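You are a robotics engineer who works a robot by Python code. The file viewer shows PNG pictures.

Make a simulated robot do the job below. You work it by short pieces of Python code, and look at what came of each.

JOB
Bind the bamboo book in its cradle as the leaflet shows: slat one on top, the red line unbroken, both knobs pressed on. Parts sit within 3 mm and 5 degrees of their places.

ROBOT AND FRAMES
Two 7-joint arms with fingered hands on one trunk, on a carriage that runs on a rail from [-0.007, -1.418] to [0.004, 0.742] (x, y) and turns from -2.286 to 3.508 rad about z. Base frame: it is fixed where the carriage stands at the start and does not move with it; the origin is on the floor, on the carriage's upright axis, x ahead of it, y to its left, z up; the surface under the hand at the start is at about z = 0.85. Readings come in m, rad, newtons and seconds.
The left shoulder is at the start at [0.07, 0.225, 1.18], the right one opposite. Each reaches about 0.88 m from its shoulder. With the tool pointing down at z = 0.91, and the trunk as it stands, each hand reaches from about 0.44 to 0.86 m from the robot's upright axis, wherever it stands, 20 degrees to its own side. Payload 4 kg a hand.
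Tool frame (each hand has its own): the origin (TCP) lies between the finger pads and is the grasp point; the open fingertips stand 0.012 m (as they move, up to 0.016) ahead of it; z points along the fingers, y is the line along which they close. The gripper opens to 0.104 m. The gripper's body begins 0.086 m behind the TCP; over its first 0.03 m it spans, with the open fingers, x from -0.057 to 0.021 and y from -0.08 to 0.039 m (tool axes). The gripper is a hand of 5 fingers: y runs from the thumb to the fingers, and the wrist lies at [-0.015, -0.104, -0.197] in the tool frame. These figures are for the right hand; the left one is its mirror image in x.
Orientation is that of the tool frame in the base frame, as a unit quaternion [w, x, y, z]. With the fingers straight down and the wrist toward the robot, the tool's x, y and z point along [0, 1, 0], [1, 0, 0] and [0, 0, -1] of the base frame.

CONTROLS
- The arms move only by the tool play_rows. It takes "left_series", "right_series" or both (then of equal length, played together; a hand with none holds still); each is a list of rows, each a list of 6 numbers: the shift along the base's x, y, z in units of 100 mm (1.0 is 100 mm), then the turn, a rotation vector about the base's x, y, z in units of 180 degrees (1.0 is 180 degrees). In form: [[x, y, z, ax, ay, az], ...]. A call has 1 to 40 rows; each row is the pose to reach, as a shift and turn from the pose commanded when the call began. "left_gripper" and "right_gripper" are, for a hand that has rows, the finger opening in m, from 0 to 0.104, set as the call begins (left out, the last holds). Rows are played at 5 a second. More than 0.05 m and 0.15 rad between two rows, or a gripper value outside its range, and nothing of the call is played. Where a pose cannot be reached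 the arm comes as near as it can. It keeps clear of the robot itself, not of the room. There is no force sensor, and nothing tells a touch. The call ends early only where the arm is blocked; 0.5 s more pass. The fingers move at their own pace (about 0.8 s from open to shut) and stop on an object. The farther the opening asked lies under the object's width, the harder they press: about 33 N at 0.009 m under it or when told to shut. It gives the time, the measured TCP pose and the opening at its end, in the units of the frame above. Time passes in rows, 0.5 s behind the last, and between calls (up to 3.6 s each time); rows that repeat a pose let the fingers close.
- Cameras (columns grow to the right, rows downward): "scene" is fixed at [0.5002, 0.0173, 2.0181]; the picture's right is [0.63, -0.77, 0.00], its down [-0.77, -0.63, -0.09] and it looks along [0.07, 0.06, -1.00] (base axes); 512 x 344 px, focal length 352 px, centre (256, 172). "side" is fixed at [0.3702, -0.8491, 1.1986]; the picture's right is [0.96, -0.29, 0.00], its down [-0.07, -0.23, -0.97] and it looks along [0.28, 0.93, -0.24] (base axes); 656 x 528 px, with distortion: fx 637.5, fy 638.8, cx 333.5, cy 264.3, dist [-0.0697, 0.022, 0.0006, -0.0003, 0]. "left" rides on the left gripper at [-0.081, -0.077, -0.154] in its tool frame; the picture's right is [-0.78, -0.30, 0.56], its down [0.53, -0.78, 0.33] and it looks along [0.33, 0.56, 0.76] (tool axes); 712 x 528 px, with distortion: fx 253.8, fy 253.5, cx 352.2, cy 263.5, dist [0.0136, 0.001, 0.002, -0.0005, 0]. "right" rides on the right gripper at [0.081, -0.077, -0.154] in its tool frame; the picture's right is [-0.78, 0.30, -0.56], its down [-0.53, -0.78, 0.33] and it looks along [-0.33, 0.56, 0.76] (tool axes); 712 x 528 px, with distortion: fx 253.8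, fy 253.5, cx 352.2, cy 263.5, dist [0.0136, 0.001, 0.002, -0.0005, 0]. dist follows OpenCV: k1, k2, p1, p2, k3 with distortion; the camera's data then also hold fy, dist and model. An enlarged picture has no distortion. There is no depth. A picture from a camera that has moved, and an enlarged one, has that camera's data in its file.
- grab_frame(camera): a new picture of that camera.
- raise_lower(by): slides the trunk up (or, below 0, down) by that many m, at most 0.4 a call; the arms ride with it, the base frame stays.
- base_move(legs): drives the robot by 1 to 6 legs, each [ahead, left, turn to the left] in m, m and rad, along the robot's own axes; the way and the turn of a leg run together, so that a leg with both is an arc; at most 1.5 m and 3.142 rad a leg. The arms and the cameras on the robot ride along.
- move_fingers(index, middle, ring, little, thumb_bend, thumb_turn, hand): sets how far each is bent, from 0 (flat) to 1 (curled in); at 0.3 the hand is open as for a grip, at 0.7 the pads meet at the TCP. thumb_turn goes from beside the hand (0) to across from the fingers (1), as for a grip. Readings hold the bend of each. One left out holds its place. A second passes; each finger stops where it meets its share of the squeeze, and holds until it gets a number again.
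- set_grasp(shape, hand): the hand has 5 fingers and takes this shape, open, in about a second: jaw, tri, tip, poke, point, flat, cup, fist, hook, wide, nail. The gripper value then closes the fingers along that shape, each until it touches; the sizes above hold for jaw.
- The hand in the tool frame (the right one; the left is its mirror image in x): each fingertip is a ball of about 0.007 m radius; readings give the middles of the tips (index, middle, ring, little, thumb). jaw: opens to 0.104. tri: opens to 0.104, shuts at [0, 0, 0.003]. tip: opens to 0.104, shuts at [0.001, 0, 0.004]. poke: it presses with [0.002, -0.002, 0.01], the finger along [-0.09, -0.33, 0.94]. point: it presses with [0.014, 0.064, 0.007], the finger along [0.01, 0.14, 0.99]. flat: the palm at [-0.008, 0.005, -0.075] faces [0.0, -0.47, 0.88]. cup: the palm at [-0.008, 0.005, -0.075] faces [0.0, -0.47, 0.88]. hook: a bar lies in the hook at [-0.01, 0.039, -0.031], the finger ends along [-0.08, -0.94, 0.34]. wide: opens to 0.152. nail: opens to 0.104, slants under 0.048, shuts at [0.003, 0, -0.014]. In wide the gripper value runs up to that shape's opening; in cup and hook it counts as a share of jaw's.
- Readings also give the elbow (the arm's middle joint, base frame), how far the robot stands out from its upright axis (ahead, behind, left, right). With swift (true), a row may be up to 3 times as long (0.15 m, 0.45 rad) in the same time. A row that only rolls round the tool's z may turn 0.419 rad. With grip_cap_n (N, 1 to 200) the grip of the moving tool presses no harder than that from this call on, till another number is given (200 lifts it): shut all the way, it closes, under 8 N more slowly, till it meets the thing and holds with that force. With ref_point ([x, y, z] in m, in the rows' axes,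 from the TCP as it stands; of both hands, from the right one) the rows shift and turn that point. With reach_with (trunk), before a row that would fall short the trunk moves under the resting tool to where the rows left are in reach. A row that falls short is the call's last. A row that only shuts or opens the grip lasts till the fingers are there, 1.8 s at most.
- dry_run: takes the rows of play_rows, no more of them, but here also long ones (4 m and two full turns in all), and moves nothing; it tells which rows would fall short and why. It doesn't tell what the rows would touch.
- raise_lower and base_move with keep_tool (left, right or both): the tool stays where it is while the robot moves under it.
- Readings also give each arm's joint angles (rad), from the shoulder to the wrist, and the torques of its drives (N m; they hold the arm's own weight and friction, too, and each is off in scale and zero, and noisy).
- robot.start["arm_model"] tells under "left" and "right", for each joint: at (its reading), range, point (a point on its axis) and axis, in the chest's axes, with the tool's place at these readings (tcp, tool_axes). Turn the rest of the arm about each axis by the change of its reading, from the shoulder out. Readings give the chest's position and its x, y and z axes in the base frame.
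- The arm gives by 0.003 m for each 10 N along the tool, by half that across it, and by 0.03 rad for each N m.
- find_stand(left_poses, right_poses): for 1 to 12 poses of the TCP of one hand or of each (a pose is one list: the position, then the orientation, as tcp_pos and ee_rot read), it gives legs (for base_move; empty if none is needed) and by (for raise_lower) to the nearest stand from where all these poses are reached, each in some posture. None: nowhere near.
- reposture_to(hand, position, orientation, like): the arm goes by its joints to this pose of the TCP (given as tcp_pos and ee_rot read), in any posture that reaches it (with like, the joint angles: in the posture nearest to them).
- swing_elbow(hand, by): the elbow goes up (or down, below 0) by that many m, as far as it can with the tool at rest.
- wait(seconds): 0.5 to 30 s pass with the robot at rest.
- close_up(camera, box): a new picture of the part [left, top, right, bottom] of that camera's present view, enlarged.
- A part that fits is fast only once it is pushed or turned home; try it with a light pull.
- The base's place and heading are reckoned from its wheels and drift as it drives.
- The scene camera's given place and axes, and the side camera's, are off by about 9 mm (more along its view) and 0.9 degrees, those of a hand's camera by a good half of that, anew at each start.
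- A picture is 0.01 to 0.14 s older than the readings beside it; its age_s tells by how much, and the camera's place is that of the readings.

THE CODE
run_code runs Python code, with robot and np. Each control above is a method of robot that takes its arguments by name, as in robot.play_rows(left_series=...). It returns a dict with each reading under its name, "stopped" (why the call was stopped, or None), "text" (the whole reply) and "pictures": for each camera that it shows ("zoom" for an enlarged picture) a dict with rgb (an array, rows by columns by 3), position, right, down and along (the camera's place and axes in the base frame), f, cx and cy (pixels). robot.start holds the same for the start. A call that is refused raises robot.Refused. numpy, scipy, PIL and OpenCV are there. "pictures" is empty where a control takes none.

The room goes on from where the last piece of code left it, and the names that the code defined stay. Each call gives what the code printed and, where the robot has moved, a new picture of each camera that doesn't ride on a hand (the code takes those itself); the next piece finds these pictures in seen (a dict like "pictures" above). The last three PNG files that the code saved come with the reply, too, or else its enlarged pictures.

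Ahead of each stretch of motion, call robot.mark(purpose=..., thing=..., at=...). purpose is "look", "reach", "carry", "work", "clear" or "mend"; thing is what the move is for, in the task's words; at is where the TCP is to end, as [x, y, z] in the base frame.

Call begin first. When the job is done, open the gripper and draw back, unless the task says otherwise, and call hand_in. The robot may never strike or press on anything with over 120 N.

Request:
begin()

```text
The code runs in /workdir/runs/start0.
t: 0.0
left_tcp_pos: [0.5349, 0.3242, 1.1424]
left_ee_rot: [0.001, 0.707, 0.707, 0.0]
left_gripper_width: 0.1037
left_shape: jaw
left_bend: [0.3, 0.3, 0.3, 0.3, 0.3, 0.97]
left_fingertips: [[-0.0062, 0.0578, 0.0031], [0.0111, 0.0587, 0.0046], [0.0278, 0.0598, 0.0004], [0.0433, 0.0573, -0.0191], [0.0005, -0.059, 0.002]]
left_joint angles: [1.073, 0.824, -0.307, 1.927, 0.979, -1.981, 0.51]
left_joint torques: [12.5, 4.62, 6.64, 2.81, -0.59, 0.57, -0.21]
left_elbow: [0.284, 0.468, 1.085]
right_tcp_pos: [0.6164, -0.0929, 1.1491]
right_ee_rot: [-0.001, 0.707, 0.707, 0.0]
right_gripper_width: 0.1035
right_shape: jaw
right_bend: [0.3, 0.3, 0.3, 0.3, 0.3, 0.97]
right_fingertips: [[0.0061, 0.0575, 0.0028], [-0.0101, 0.0592, 0.0035], [-0.028, 0.0593, 0.0], [-0.0425, 0.0569, -0.0189], [0.0003, -0.0589, 0.0023]]
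right_joint angles: [1.669, 0.485, -1.201, 1.6, -2.049, 1.669, -2.14]
right_joint torques: [18.29, -0.28, 6.81, -0.3, -0.85, -0.34, -0.12]
right_elbow: [0.3757, -0.3646, 1.2204]
trunk travel left (down, up): [-0.675, 0.265]
robot x, y, heading: [-0.0029, 0.0011, 0.0]
stands out: [0.694, 0.228, 0.963, 1.638]
chest position: [0.0001, -0.0007, 1.1799]
chest axes: [[1.0, 0.0, 0.0], [0.0, 1.0, 0.0], [0.0, 0.0, 1.0]]
at 0 s; pictures: scene, side
```

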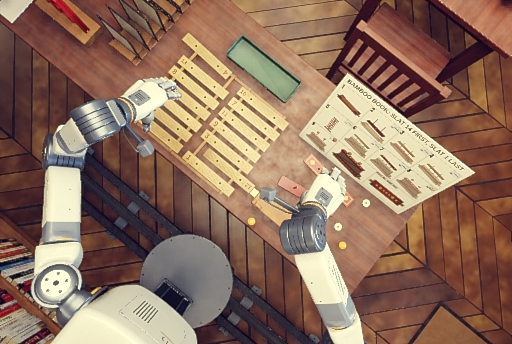

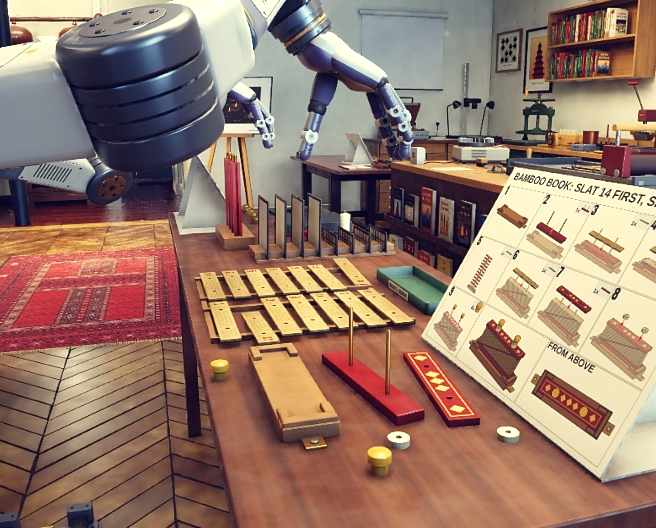

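```python
from PIL import Image
import cv2
def save(p,name):
    Image.fromarray(np.asarray(p['rgb']).astype(np.uint8)).save(name)
r=robot.close_up(camera='scene',box=[295,65,480,220]); save(r['pictures']['zoom'],'a.png'); print(r['text'])
r=robot.close_up(camera='side',box=[420,160,656,490]); save(r['pictures']['zoom'],'b.png'); print(r['text'])
print(robot.start.keys())
print(robot.start['arm_model'])
```

```text
2.22 times; it has an f, cx and cy of its own
1.57 times; it has an f, cx and cy of its own
dict_keys(['stopped', 'text', 't', 'left_tcp_pos', 'left_ee_rot', 'left_gripper_width', 'left_shape', 'left_bend', 'left_fingertips', 'left_joint angles', 'left_joint torques', 'left_elbow', 'right_tcp_pos', 'right_ee_rot', 'right_gripper_width', 'right_shape', 'right_bend', 'right_fingertips', 'right_joint angles', 'right_joint torques', 'right_elbow', 'trunk travel left (down, up)', 'robot x, y, heading', 'stands out', 'chest position', 'chest axes', 'pictures', 'arm_model'])
{'left': {'at': [1.07425, 0.82362, -0.30665, 1.92684, 0.97913, -1.98025, 0.51051], 'range': [[-1.15192, 2.96706], [-0.40143, 2.56563], [-2.56563, 2.56563], [0.03491, 2.51327], [-2.86234, 2.86234], [-2.00713, 2.00713], [-3.00197, 3.00197]], 'point': [[0.07, 0.155, 0.0], [0.07, 0.225, 0.0], [0.1309, 0.2998, -0.033], [0.2861, 0.4703, -0.0954], [0.3428, 0.4368, -0.0145], [0.4298, 0.3393, 0.1595], [0.4629, 0.3393, 0.1156]], 'axis': [[0.0, -1.0, 0.0], [0.4764, 0.0, 0.8792], [-0.5975, -0.7336, 0.3237], [0.4711, -0.6478, -0.5986], [-0.3999, 0.448, -0.7996], [-0.3897, -0.8727, -0.2941], [-0.6018, -0.0004, 0.7987]], 'slides': [False, False, False, False, False, False, False], 'tcp': [0.5342, 0.3244, -0.0377], 'tool_axes': [[-0.0006, 1.0, 0.0001], [1.0, 0.0006, 0.0], [0.0, 0.0001, -1.0]]}, 'right': {'at':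 [1.66923, 0.4859, -1.20009, 1.60117, -2.04832, 1.66766, -2.14065], 'range': [[-1.15192, 2.96706], [-0.40143, 2.56563], [-2.56563, 2.56563], [0.03491, 2.51327], [-2.86234, 2.86234], [-2.00713, 2.00713], [-3.00197, 3.00197]], 'point': [[0.07, -0.155, 0.0], [0.07, -0.225, 0.0], [0.1597, -0.2726, 0.0089], [0.3771, -0.3673, 0.0376], [0.4329, -0.2903, 0.0806], [0.5135, -0.1079, 0.1678], [0.5466, -0.1079, 0.1239]], 'axis': [[0.0, -1.0, 0.0], [0.0984, 0.0, -0.9951], [0.88, -0.467, 0.087], [-0.26, -0.3203, 0.9109], [0.3705, 0.8381, 0.4005], [-0.6724, 0.5395, -0.5068], [0.6019, 0.0, -0.7986]], 'slides': [False, False, False, False, False, False, False], 'tcp': [0.618, -0.0929, -0.0295], 'tool_axes': [[0.0, 1.0, 0.0], [1.0, 0.0, 0.0001], [0.0001, 0.0, -1.0]]}}
at 0 s; pictures: a.png, b.png
```

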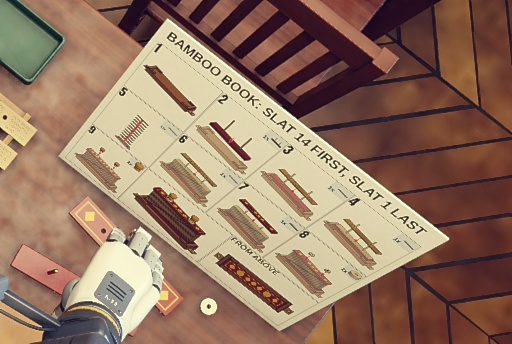

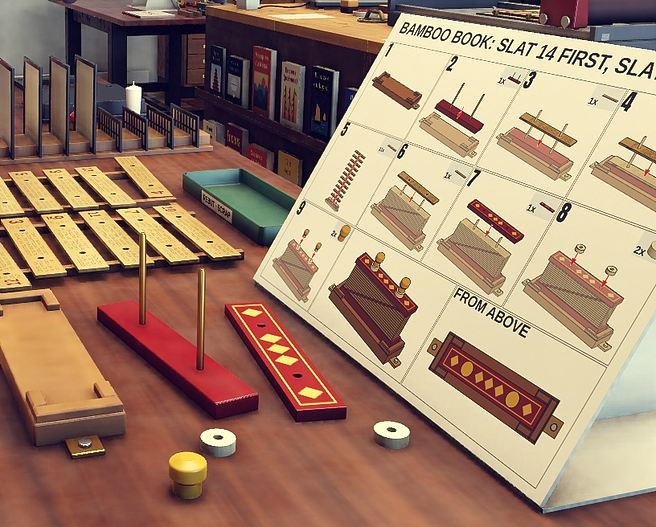

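```python
def cu(cam,box,name,up=1):
    r=robot.close_up(camera=cam,box=box); p=r['pictures']['zoom']
    im=Image.fromarray(np.asarray(p['rgb']).astype(np.uint8))
    if up!=1: im=im.resize((int(im.width*up),int(im.height*up)),Image.LANCZOS)
    im.save(name); print(r['text'], im.size); return p
cu('side',[485,185,605,280],'a.png',1.5)
cu('side',[545,195,656,295],'b.png',1.5)
cu('side',[440,240,560,340],'c.png',1.5)
```

```text
5.33 times; it has an f, cx and cy of its own (984, 790)
5.19 times; it has an f, cx and cy of its own (984, 790)
5.23 times; it has an f, cx and cy of its own (984, 790)
at 0 s; pictures: a.png, b.png, c.png
```

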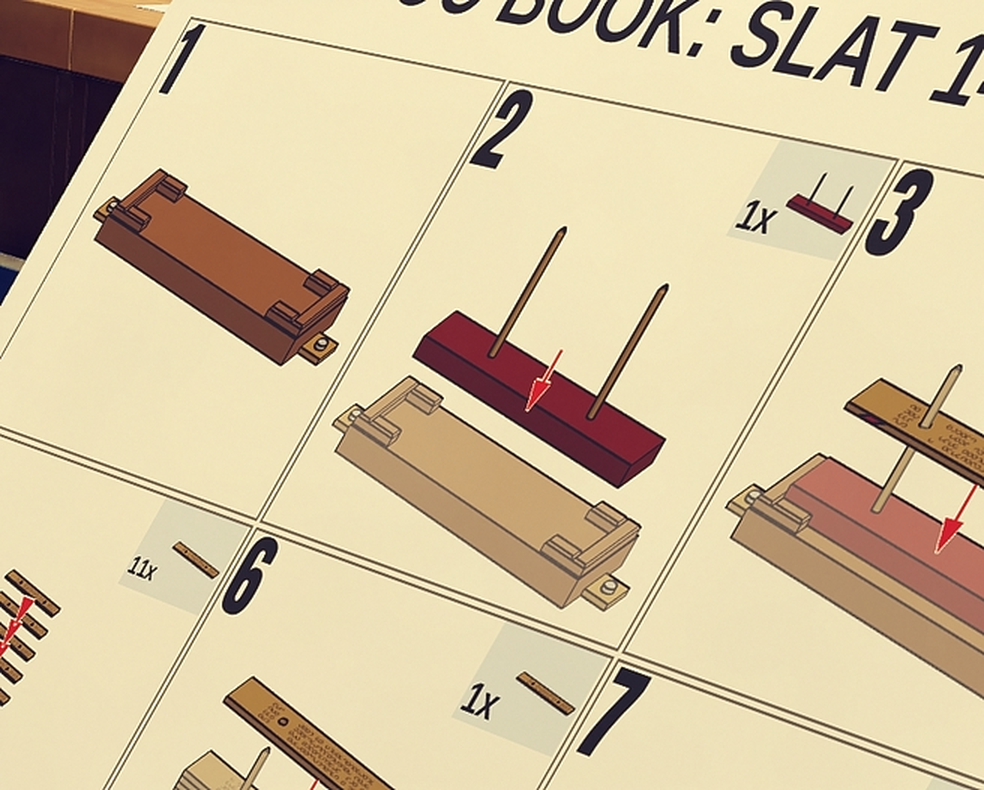

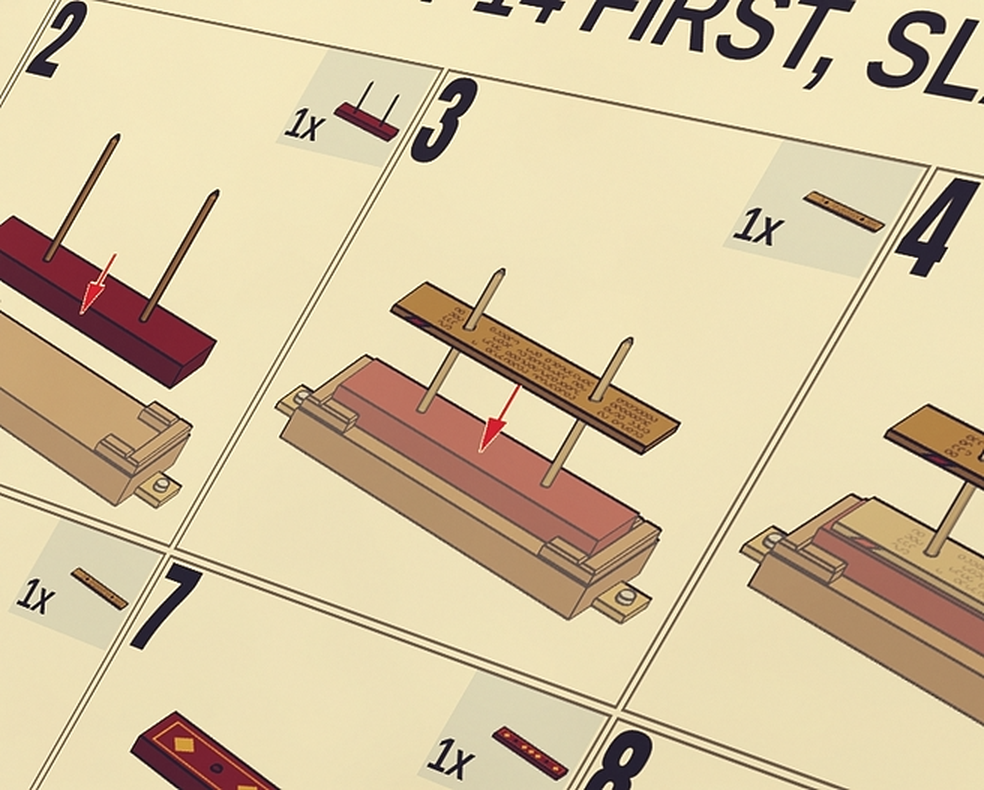

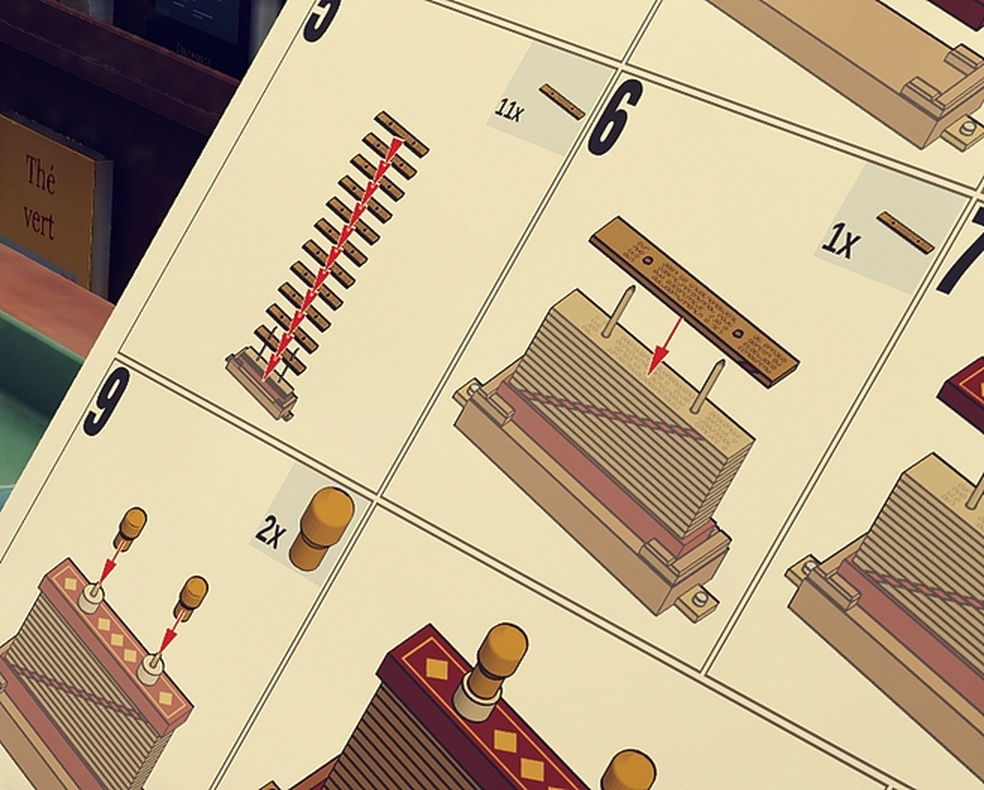

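```python
cu('side',[425,290,545,400],'a.png',1.5)
cu('side',[515,340,635,450],'b.png',1.5)
cu('side',[530,270,656,380],'c.png',1.5)
```

```text
4.74 times; it has an f, cx and cy of its own (984, 790)
4.67 times; it has an f, cx and cy of its own (984, 790)
4.71 times; it has an f, cx and cy of its own (984, 790)
at 0 s; pictures: a.png, b.png, c.png
```

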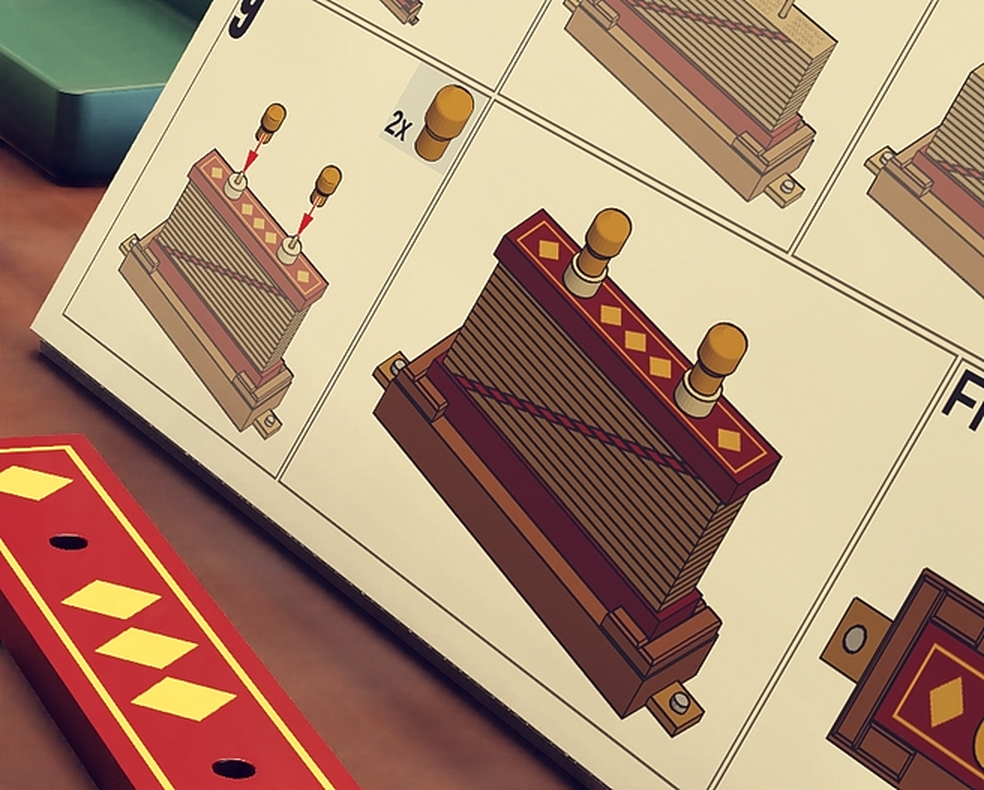

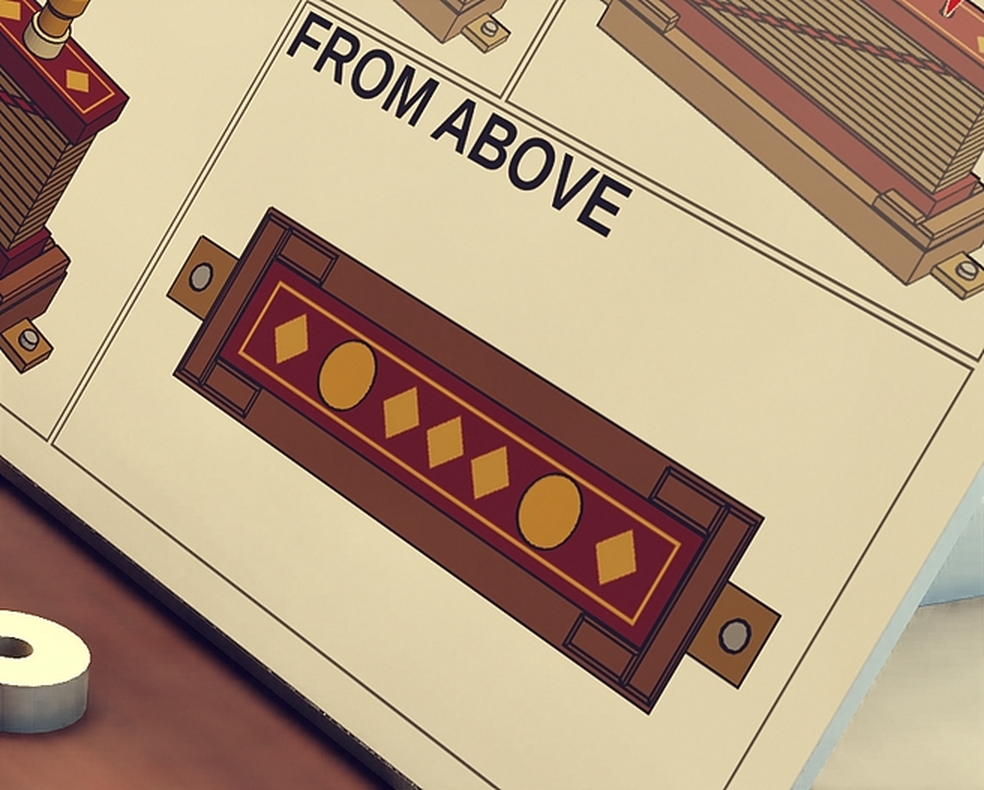

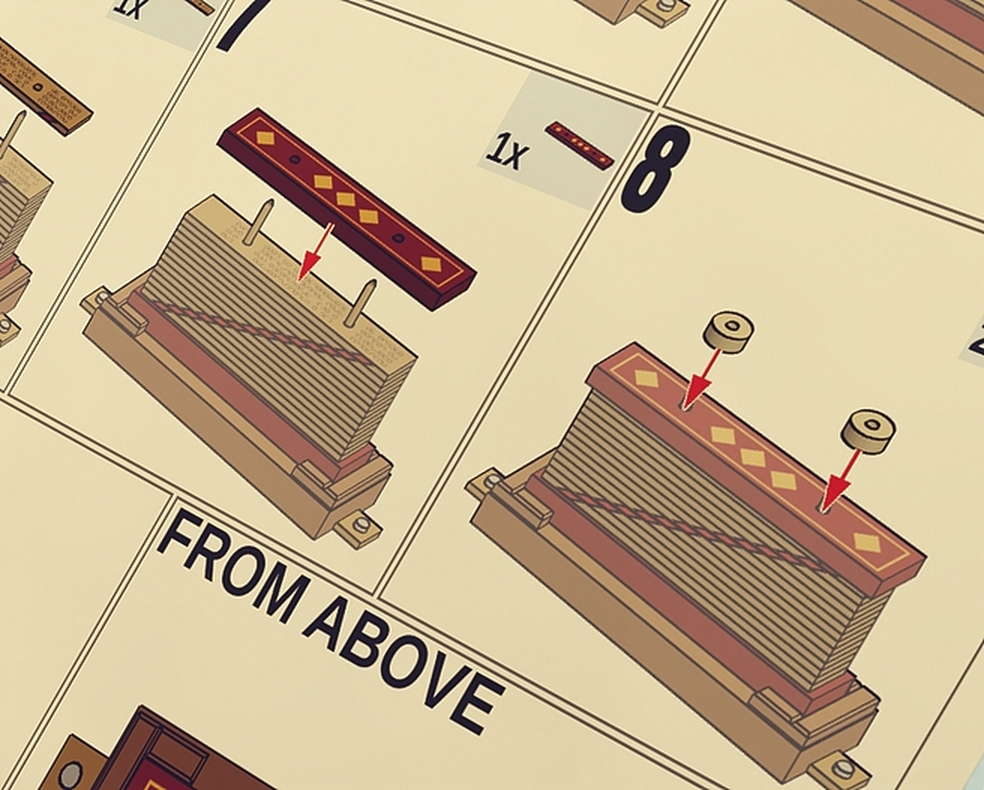

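```python
cu('scene',[135,25,300,205],'a.png',2)
cu('side',[185,245,425,355],'b.png',2)
cu('side',[195,300,530,490],'c.png',2)
```

```text
1.91 times; it has an f, cx and cy of its own (1024, 688)
2.72 times; it has an f, cx and cy of its own (1312, 1054)
1.93 times; it has an f, cx and cy of its own (1312, 1054)
at 0 s; pictures: a.png, b.png, c.png
```

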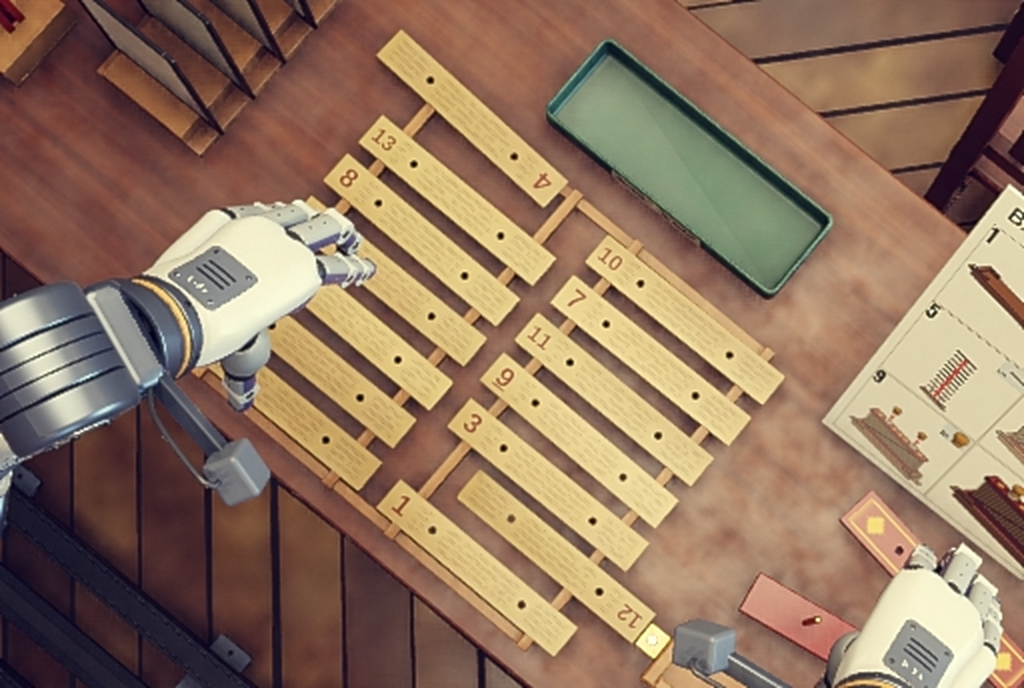

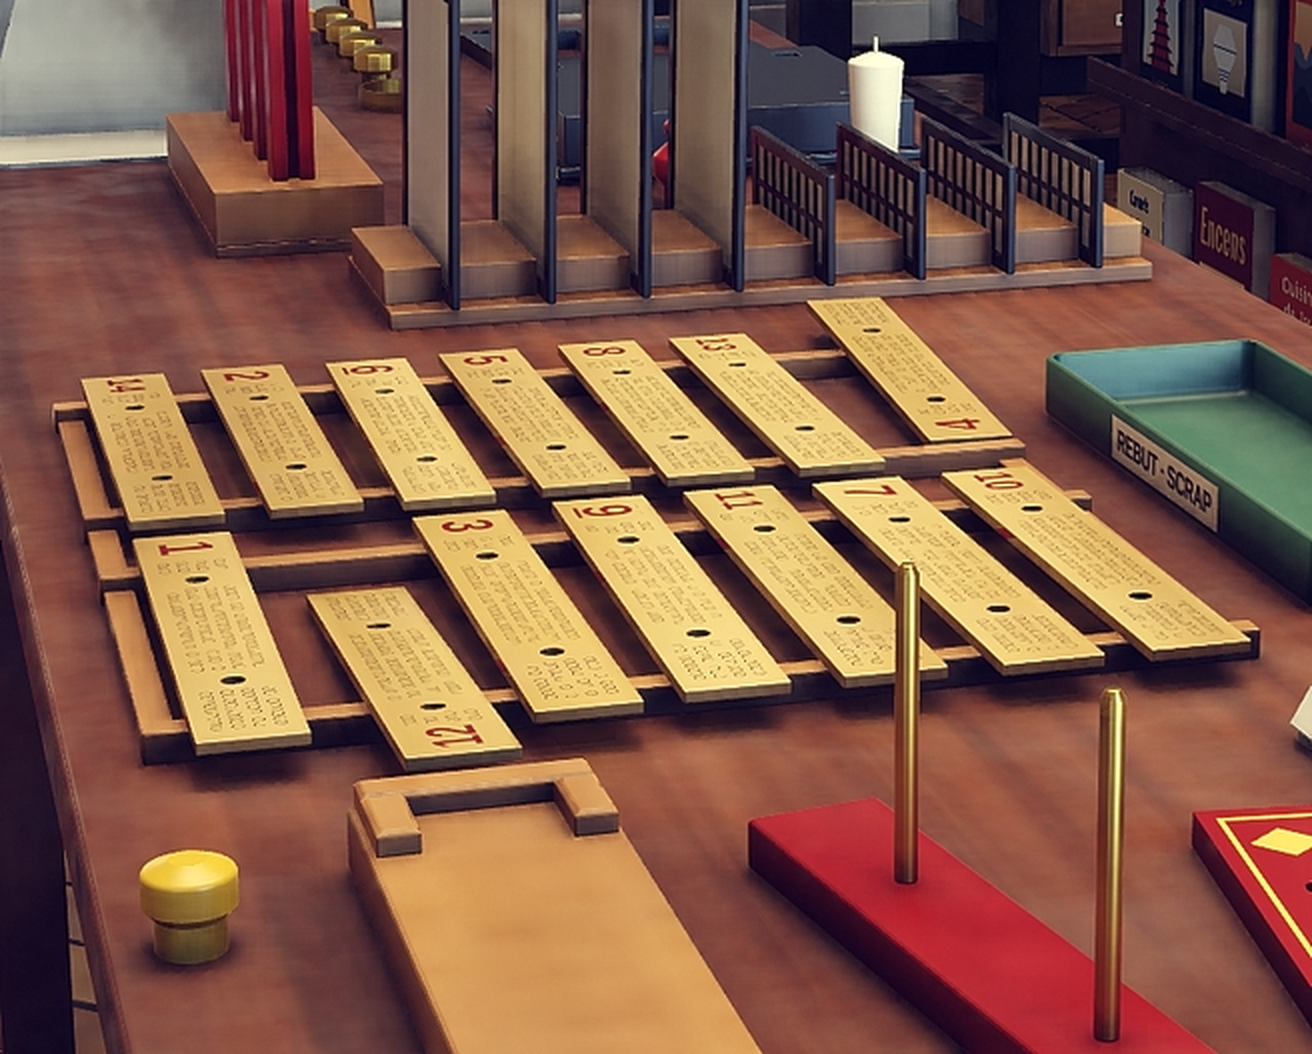

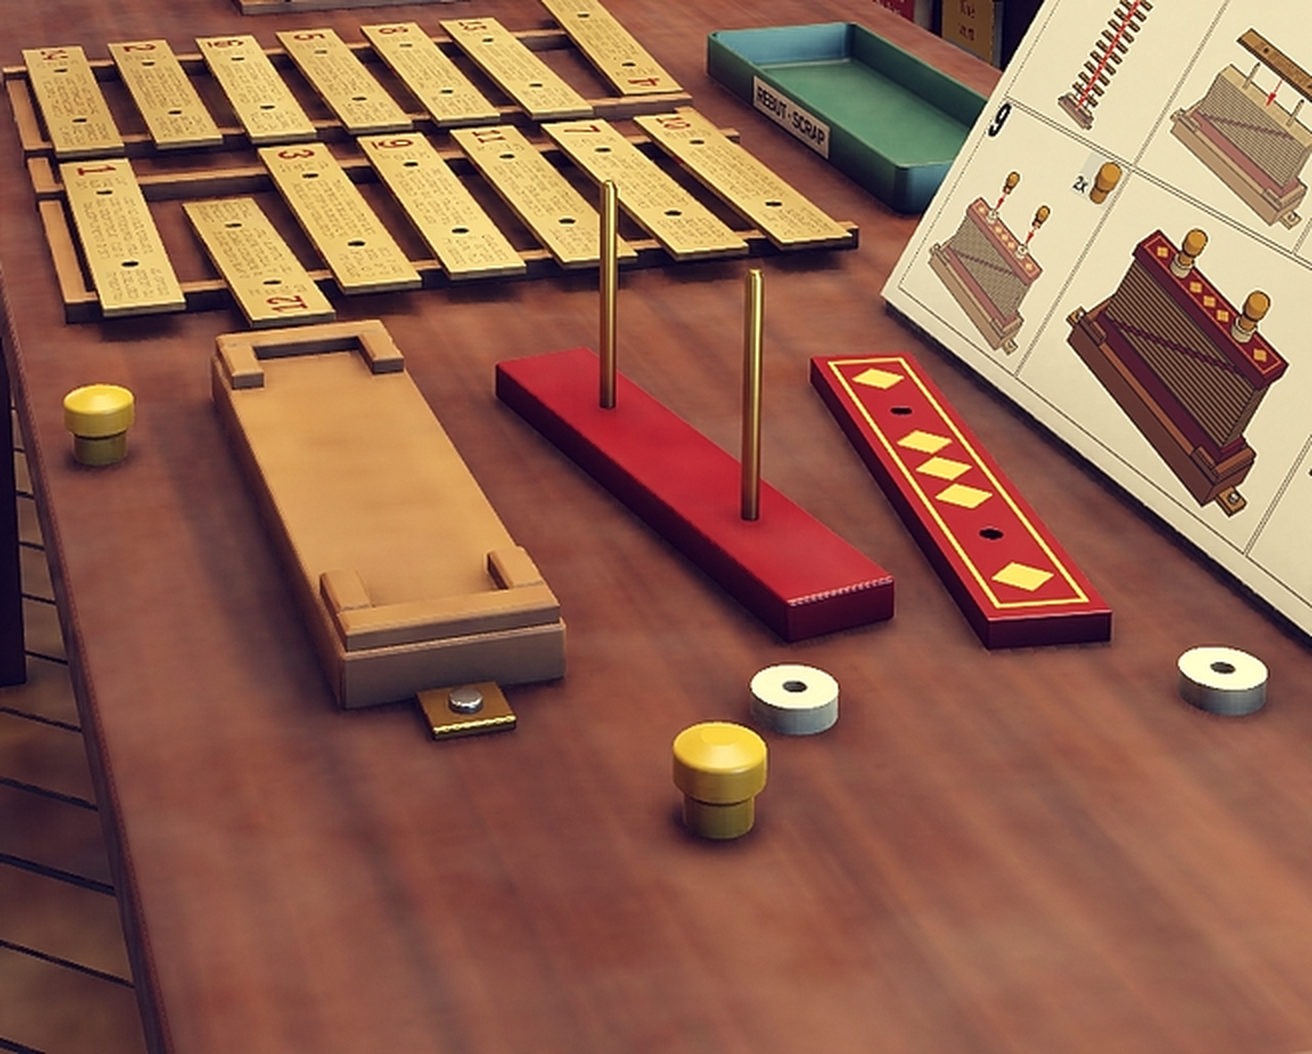

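```python
rl=robot.grab_frame(camera='left'); pl=rl['pictures']['left']
rr=robot.grab_frame(camera='right'); pr=rr['pictures']['right']
for p,n in ((pl,'a.png'),(pr,'b.png')):
    Image.fromarray(np.asarray(p['rgb']).astype(np.uint8)).resize((1424,1056),Image.LANCZOS).save(n)
    print({k:v for k,v in p.items() if k!='rgb'})
for c in ('scene','side'):
    print({k:v for k,v in robot.start['pictures'][c].items() if k!='rgb'})
```

```text
{'position': array([0.4574, 0.2434, 1.2962]), 'right': array([-0.2948, -0.7772, -0.556 ]), 'down': array([-0.7779,  0.5331, -0.3328]), 'along': array([ 0.555 ,  0.3342, -0.7617]), 'f': 253.8, 'cx': 352.2, 'cy': 263.5, 'fy': 253.5, 'dist': array([ 0.0136,  0.001 ,  0.002 , -0.0005,  0.    ]), 'model': 'radial', 'age_s': 0.024}
{'position': array([ 0.5412, -0.0116,  1.3035]), 'right': array([ 0.2952, -0.7762,  0.5571]), 'down': array([-0.7764, -0.5347, -0.3336]), 'along': array([ 0.5568, -0.334 , -0.7605]), 'f': 253.8, 'cx': 352.2, 'cy': 263.5, 'fy': 253.5, 'dist': array([ 0.0136,  0.001 ,  0.002 , -0.0005,  0.    ]), 'model': 'radial', 'age_s': 0.04}
{'position': array([0.5002, 0.0173, 2.0181]), 'right': array([ 0.6329, -0.7742,  0.    ]), 'down': array([-0.7713, -0.6305, -0.087 ]), 'along': array([ 0.0673,  0.055 , -0.9962]), 'f': 351.9, 'cx': 256.0, 'cy': 172.0, 'age_s': 0.088}
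{'position': array([ 0.3702, -0.8491,  1.1986]), 'right': array([ 0.9583, -0.2858,  0.    ]), 'down': array([-0.0679, -0.2276, -0.9714]), 'along': array([ 0.2776,  0.9309, -0.2375]), 'f': 637.5, 'cx': 333.5, 'cy': 264.3, 'fy': 638.8, 'dist': array([-0.0697,  0.022 ,  0.0006, -0.0003,  0.    ]), 'model': 'radial', 'age_s': 0.117}
at 0 s; pictures: a.png, b.png
```

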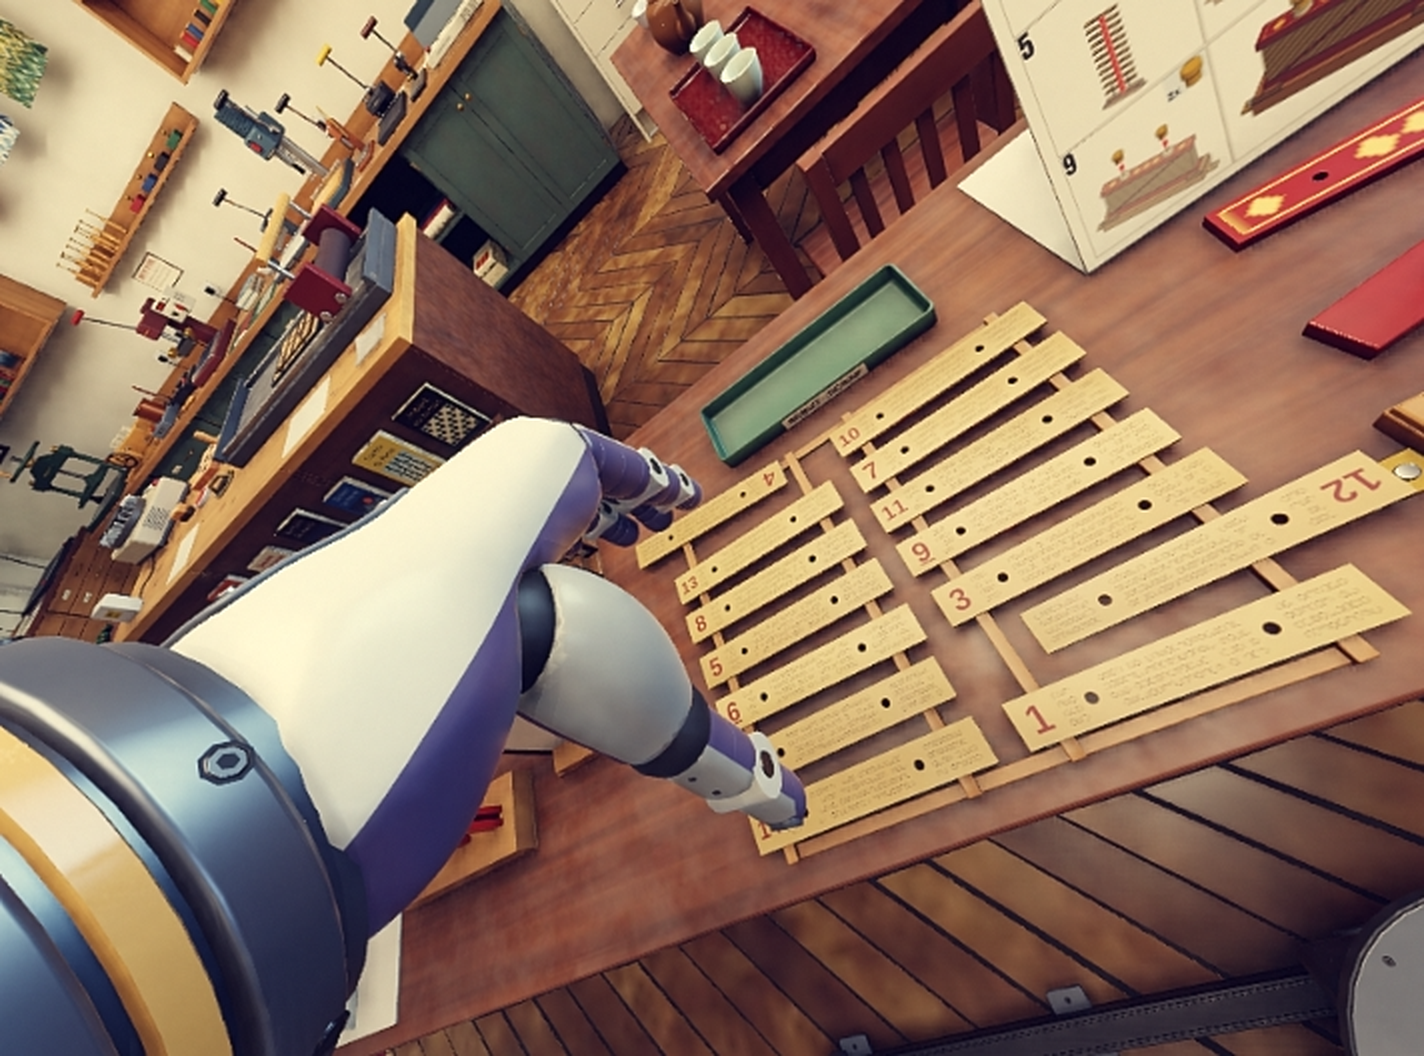

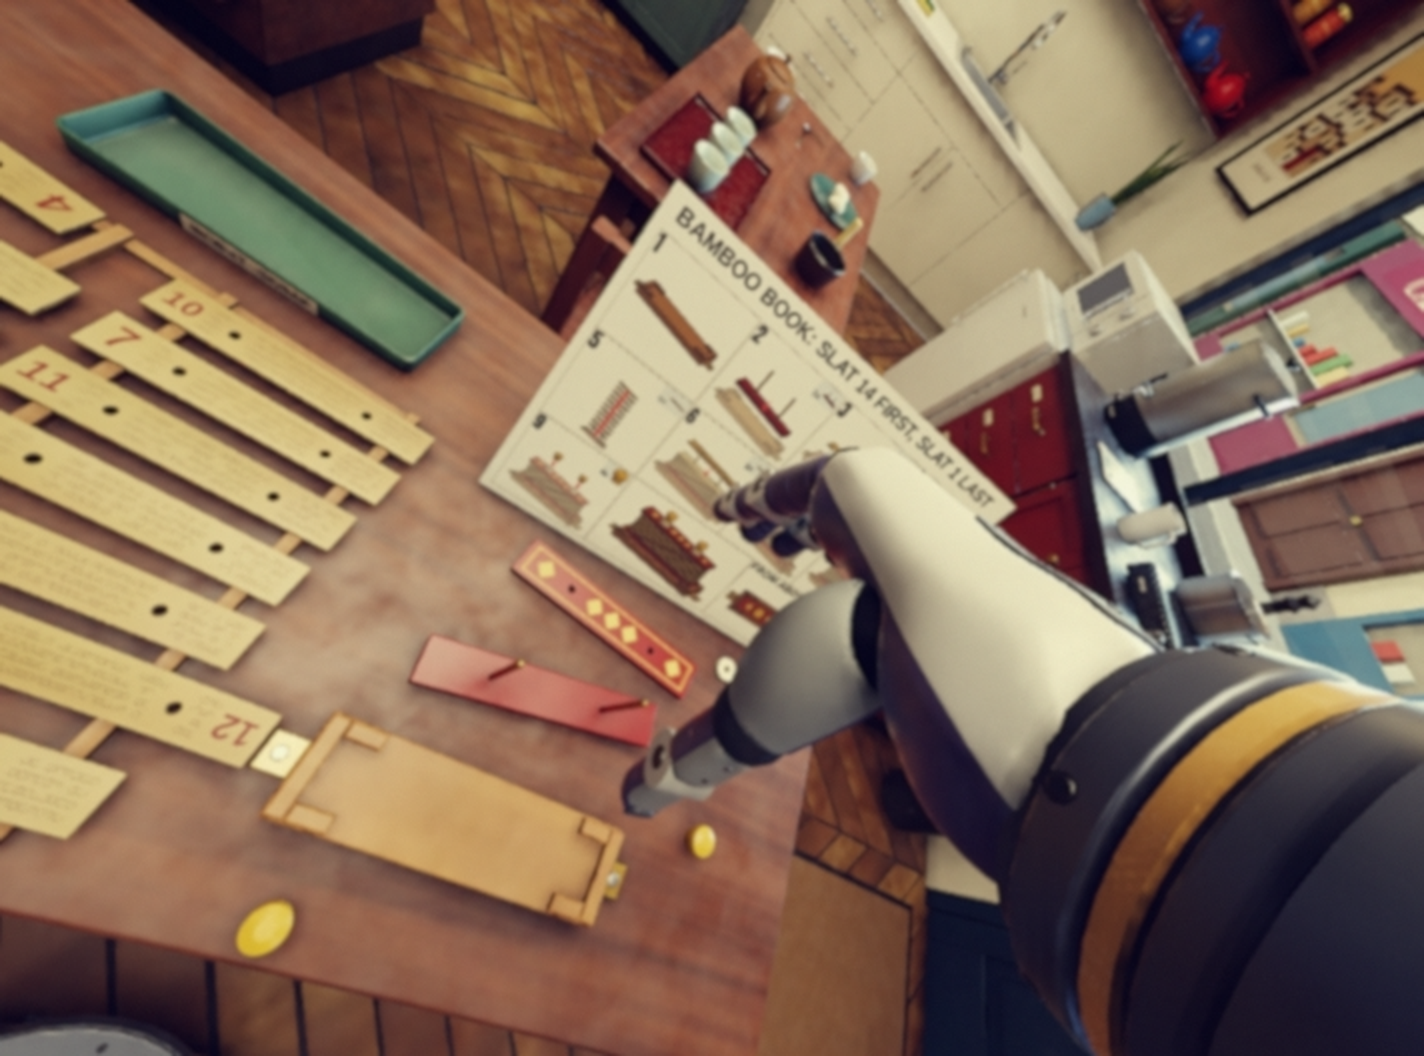

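```python
import time
from scipy.spatial.transform import Rotation as Rot
from scipy.optimize import least_squares
np.set_printoptions(precision=4,suppress=True,linewidth=160)
SZ={'scene':(512,344),'side':(656,528),'left':(712,528),'right':(712,528)}
t0=time.time()
r=robot.close_up(camera='side',box=[200,330,309,418]); p=r['pictures']['zoom']
print({k:v for k,v in p.items() if k!='rgb'}, p['rgb'].shape, time.time()-t0)
print([k for k in r.keys()])
r=robot.close_up(camera='left',box=[400,250,518,338]); p=r['pictures']['zoom']
print({k:v for k,v in p.items() if k!='rgb'}, p['rgb'].shape, time.time()-t0)
save(p,'a.png')
r=robot.close_up(camera='right',box=[150,300,268,388]); p=r['pictures']['zoom']
print({k:v for k,v in p.items() if k!='rgb'}, p['rgb'].shape, time.time()-t0)
save(p,'b.png')
r=robot.close_up(camera='scene',box=[180,140,265,197]); p=r['pictures']['zoom']
print({k:v for k,v in p.items() if k!='rgb'}, p['rgb'].shape, time.time()-t0)
save(p,'c.png')
```

```text
{'position': array([ 0.3702, -0.8491,  1.1986]), 'right': array([ 0.9583, -0.2858,  0.    ]), 'down': array([-0.0679, -0.2276, -0.9714]), 'along': array([ 0.2776,  0.9309, -0.2375]), 'f': 3787.8, 'cx': 800.0, 'cy': -389.8, 'age_s': 0.117} (527, 656, 3) 0.8526546955108643
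['stopped', 'text', '5.94 times; it has an f, cx and cy of its own', 'pictures']
{'position': array([0.4574, 0.2434, 1.2962]), 'right': array([-0.2948, -0.7772, -0.556 ]), 'down': array([-0.7779,  0.5331, -0.3328]), 'along': array([ 0.555 ,  0.3342, -0.7617]), 'f': 1517.7, 'cx': -280.3, 'cy': 81.5, 'age_s': 0.024} (526, 712, 3) 1.775787115097046
{'position': array([ 0.5412, -0.0116,  1.3035]), 'right': array([ 0.2952, -0.7762,  0.5571]), 'down': array([-0.7764, -0.5347, -0.3336]), 'along': array([ 0.5568, -0.334 , -0.7605]), 'f': 1520.5, 'cx': 1205.2, 'cy': -214.7, 'age_s': 0.04} (526, 712, 3) 2.952134132385254
{'position': array([0.5002, 0.0173, 2.0181]), 'right': array([ 0.6329, -0.7742,  0.    ]), 'down': array([-0.7713, -0.6305, -0.087 ]), 'along': array([ 0.0673,  0.055 , -0.9962]), 'f': 2119.6, 'cx': 457.8, 'cy': 193.1, 'age_s': 0.088} (344, 512, 3) 3.5288593769073486
at 0 s; pictures: a.png, b.png, c.png
```

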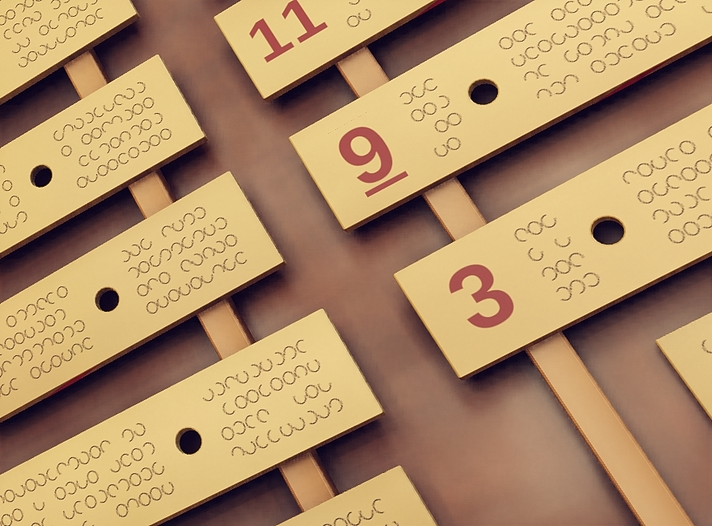

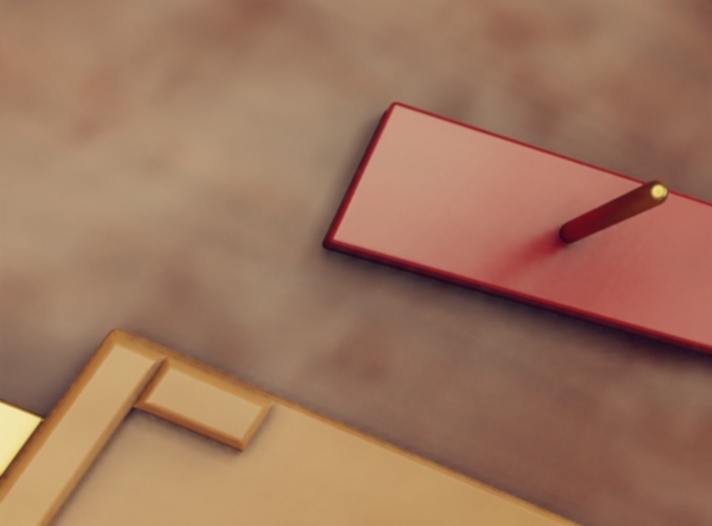

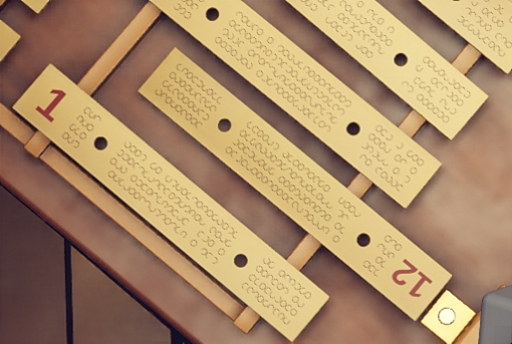

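```python
import pickle
F0={'scene':351.9,'side':637.5,'left':253.8,'right':253.8}
class View:
    pass
def mkview(cam,p):
    v=View(); v.cam=cam; v.img=np.asarray(p['rgb']).astype(np.uint8); v.f=float(p['f']); v.cx=float(p['cx'])-0.5; v.cy=float(p['cy'])-0.5
    v.pos=np.array(p['position'],float); R=np.stack([p['right'],p['down'],p['along']],1).astype(float)
    U,_,Vt=np.linalg.svd(R); v.R=U@Vt
    return v
def zoom(cam,box):
    return mkview(cam,robot.close_up(camera=cam,box=[int(b) for b in box])['pictures']['zoom'])
def mosaic(cam,box,z=6):
    W,H=SZ[cam]; tw,th=int(W/z),int(H/z)
    l,t,r,b=box
    nx=max(1,int(np.ceil((r-l-8)/(tw-8)))); ny=max(1,int(np.ceil((b-t-8)/(th-8))))
    xs=np.linspace(l,max(l,r-tw),nx); ys=np.linspace(t,max(t,b-th),ny)
    tiles=[zoom(cam,[x,y,min(W,x+tw),min(H,y+th)]) for y in ys.round() for x in xs.round()]
    f=F0[cam]*z
    x0=min(-v.cx/v.f for v in tiles); x1=max((v.img.shape[1]-1-v.cx)/v.f for v in tiles)
    y0=min(-v.cy/v.f for v in tiles); y1=max((v.img.shape[0]-1-v.cy)/v.f for v in tiles)
    m=View(); m.cam=cam; m.f=f; m.cx=-x0*f; m.cy=-y0*f; m.pos=tiles[0].pos; m.R=tiles[0].R
    w,h=int((x1-x0)*f)+1,int((y1-y0)*f)+1
    acc=np.zeros((h,w,3),np.float32); wt=np.zeros((h,w),np.float32)
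    for v in tiles:
        s=f/v.f; M=np.array([[s,0,m.cx-s*v.cx],[0,s,m.cy-s*v.cy]])
        hh,ww=v.img.shape[:2]
        k=np.minimum.outer(np.minimum(np.arange(hh),np.arange(hh)[::-1]),np.minimum(np.arange(ww),np.arange(ww)[::-1])).astype(np.float32).clip(0,20)
        k2=cv2.warpAffine(k,M,(w,h)); acc+=cv2.warpAffine(v.img.astype(np.float32),M,(w,h),flags=cv2.INTER_CUBIC)*k2[...,None]; wt+=k2
    m.img=(acc/np.maximum(wt,1e-6)[...,None]).clip(0,255).astype(np.uint8)
    return m
V0={}
V0['scene']=mosaic('scene',[125,25,400,262])
V0['side']=mosaic('side',[185,245,530,490],4)
V0['left']=mosaic('left',[300,40,712,445])
V0['right']=mosaic('right',[0,40,420,490])
for k,v in V0.items(): print(k,v.img.shape)
Image.fromarray(V0['scene'].img).save('a.png'); Image.fromarray(V0['left'].img).save('b.png'); Image.fromarray(V0['right'].img).save('c.png')
```

```text
scene (1422, 1650, 3)
side (992, 1402, 3)
left (2414, 2438, 3)
right (2676, 2483, 3)
at 0 s; pictures: a.png
```

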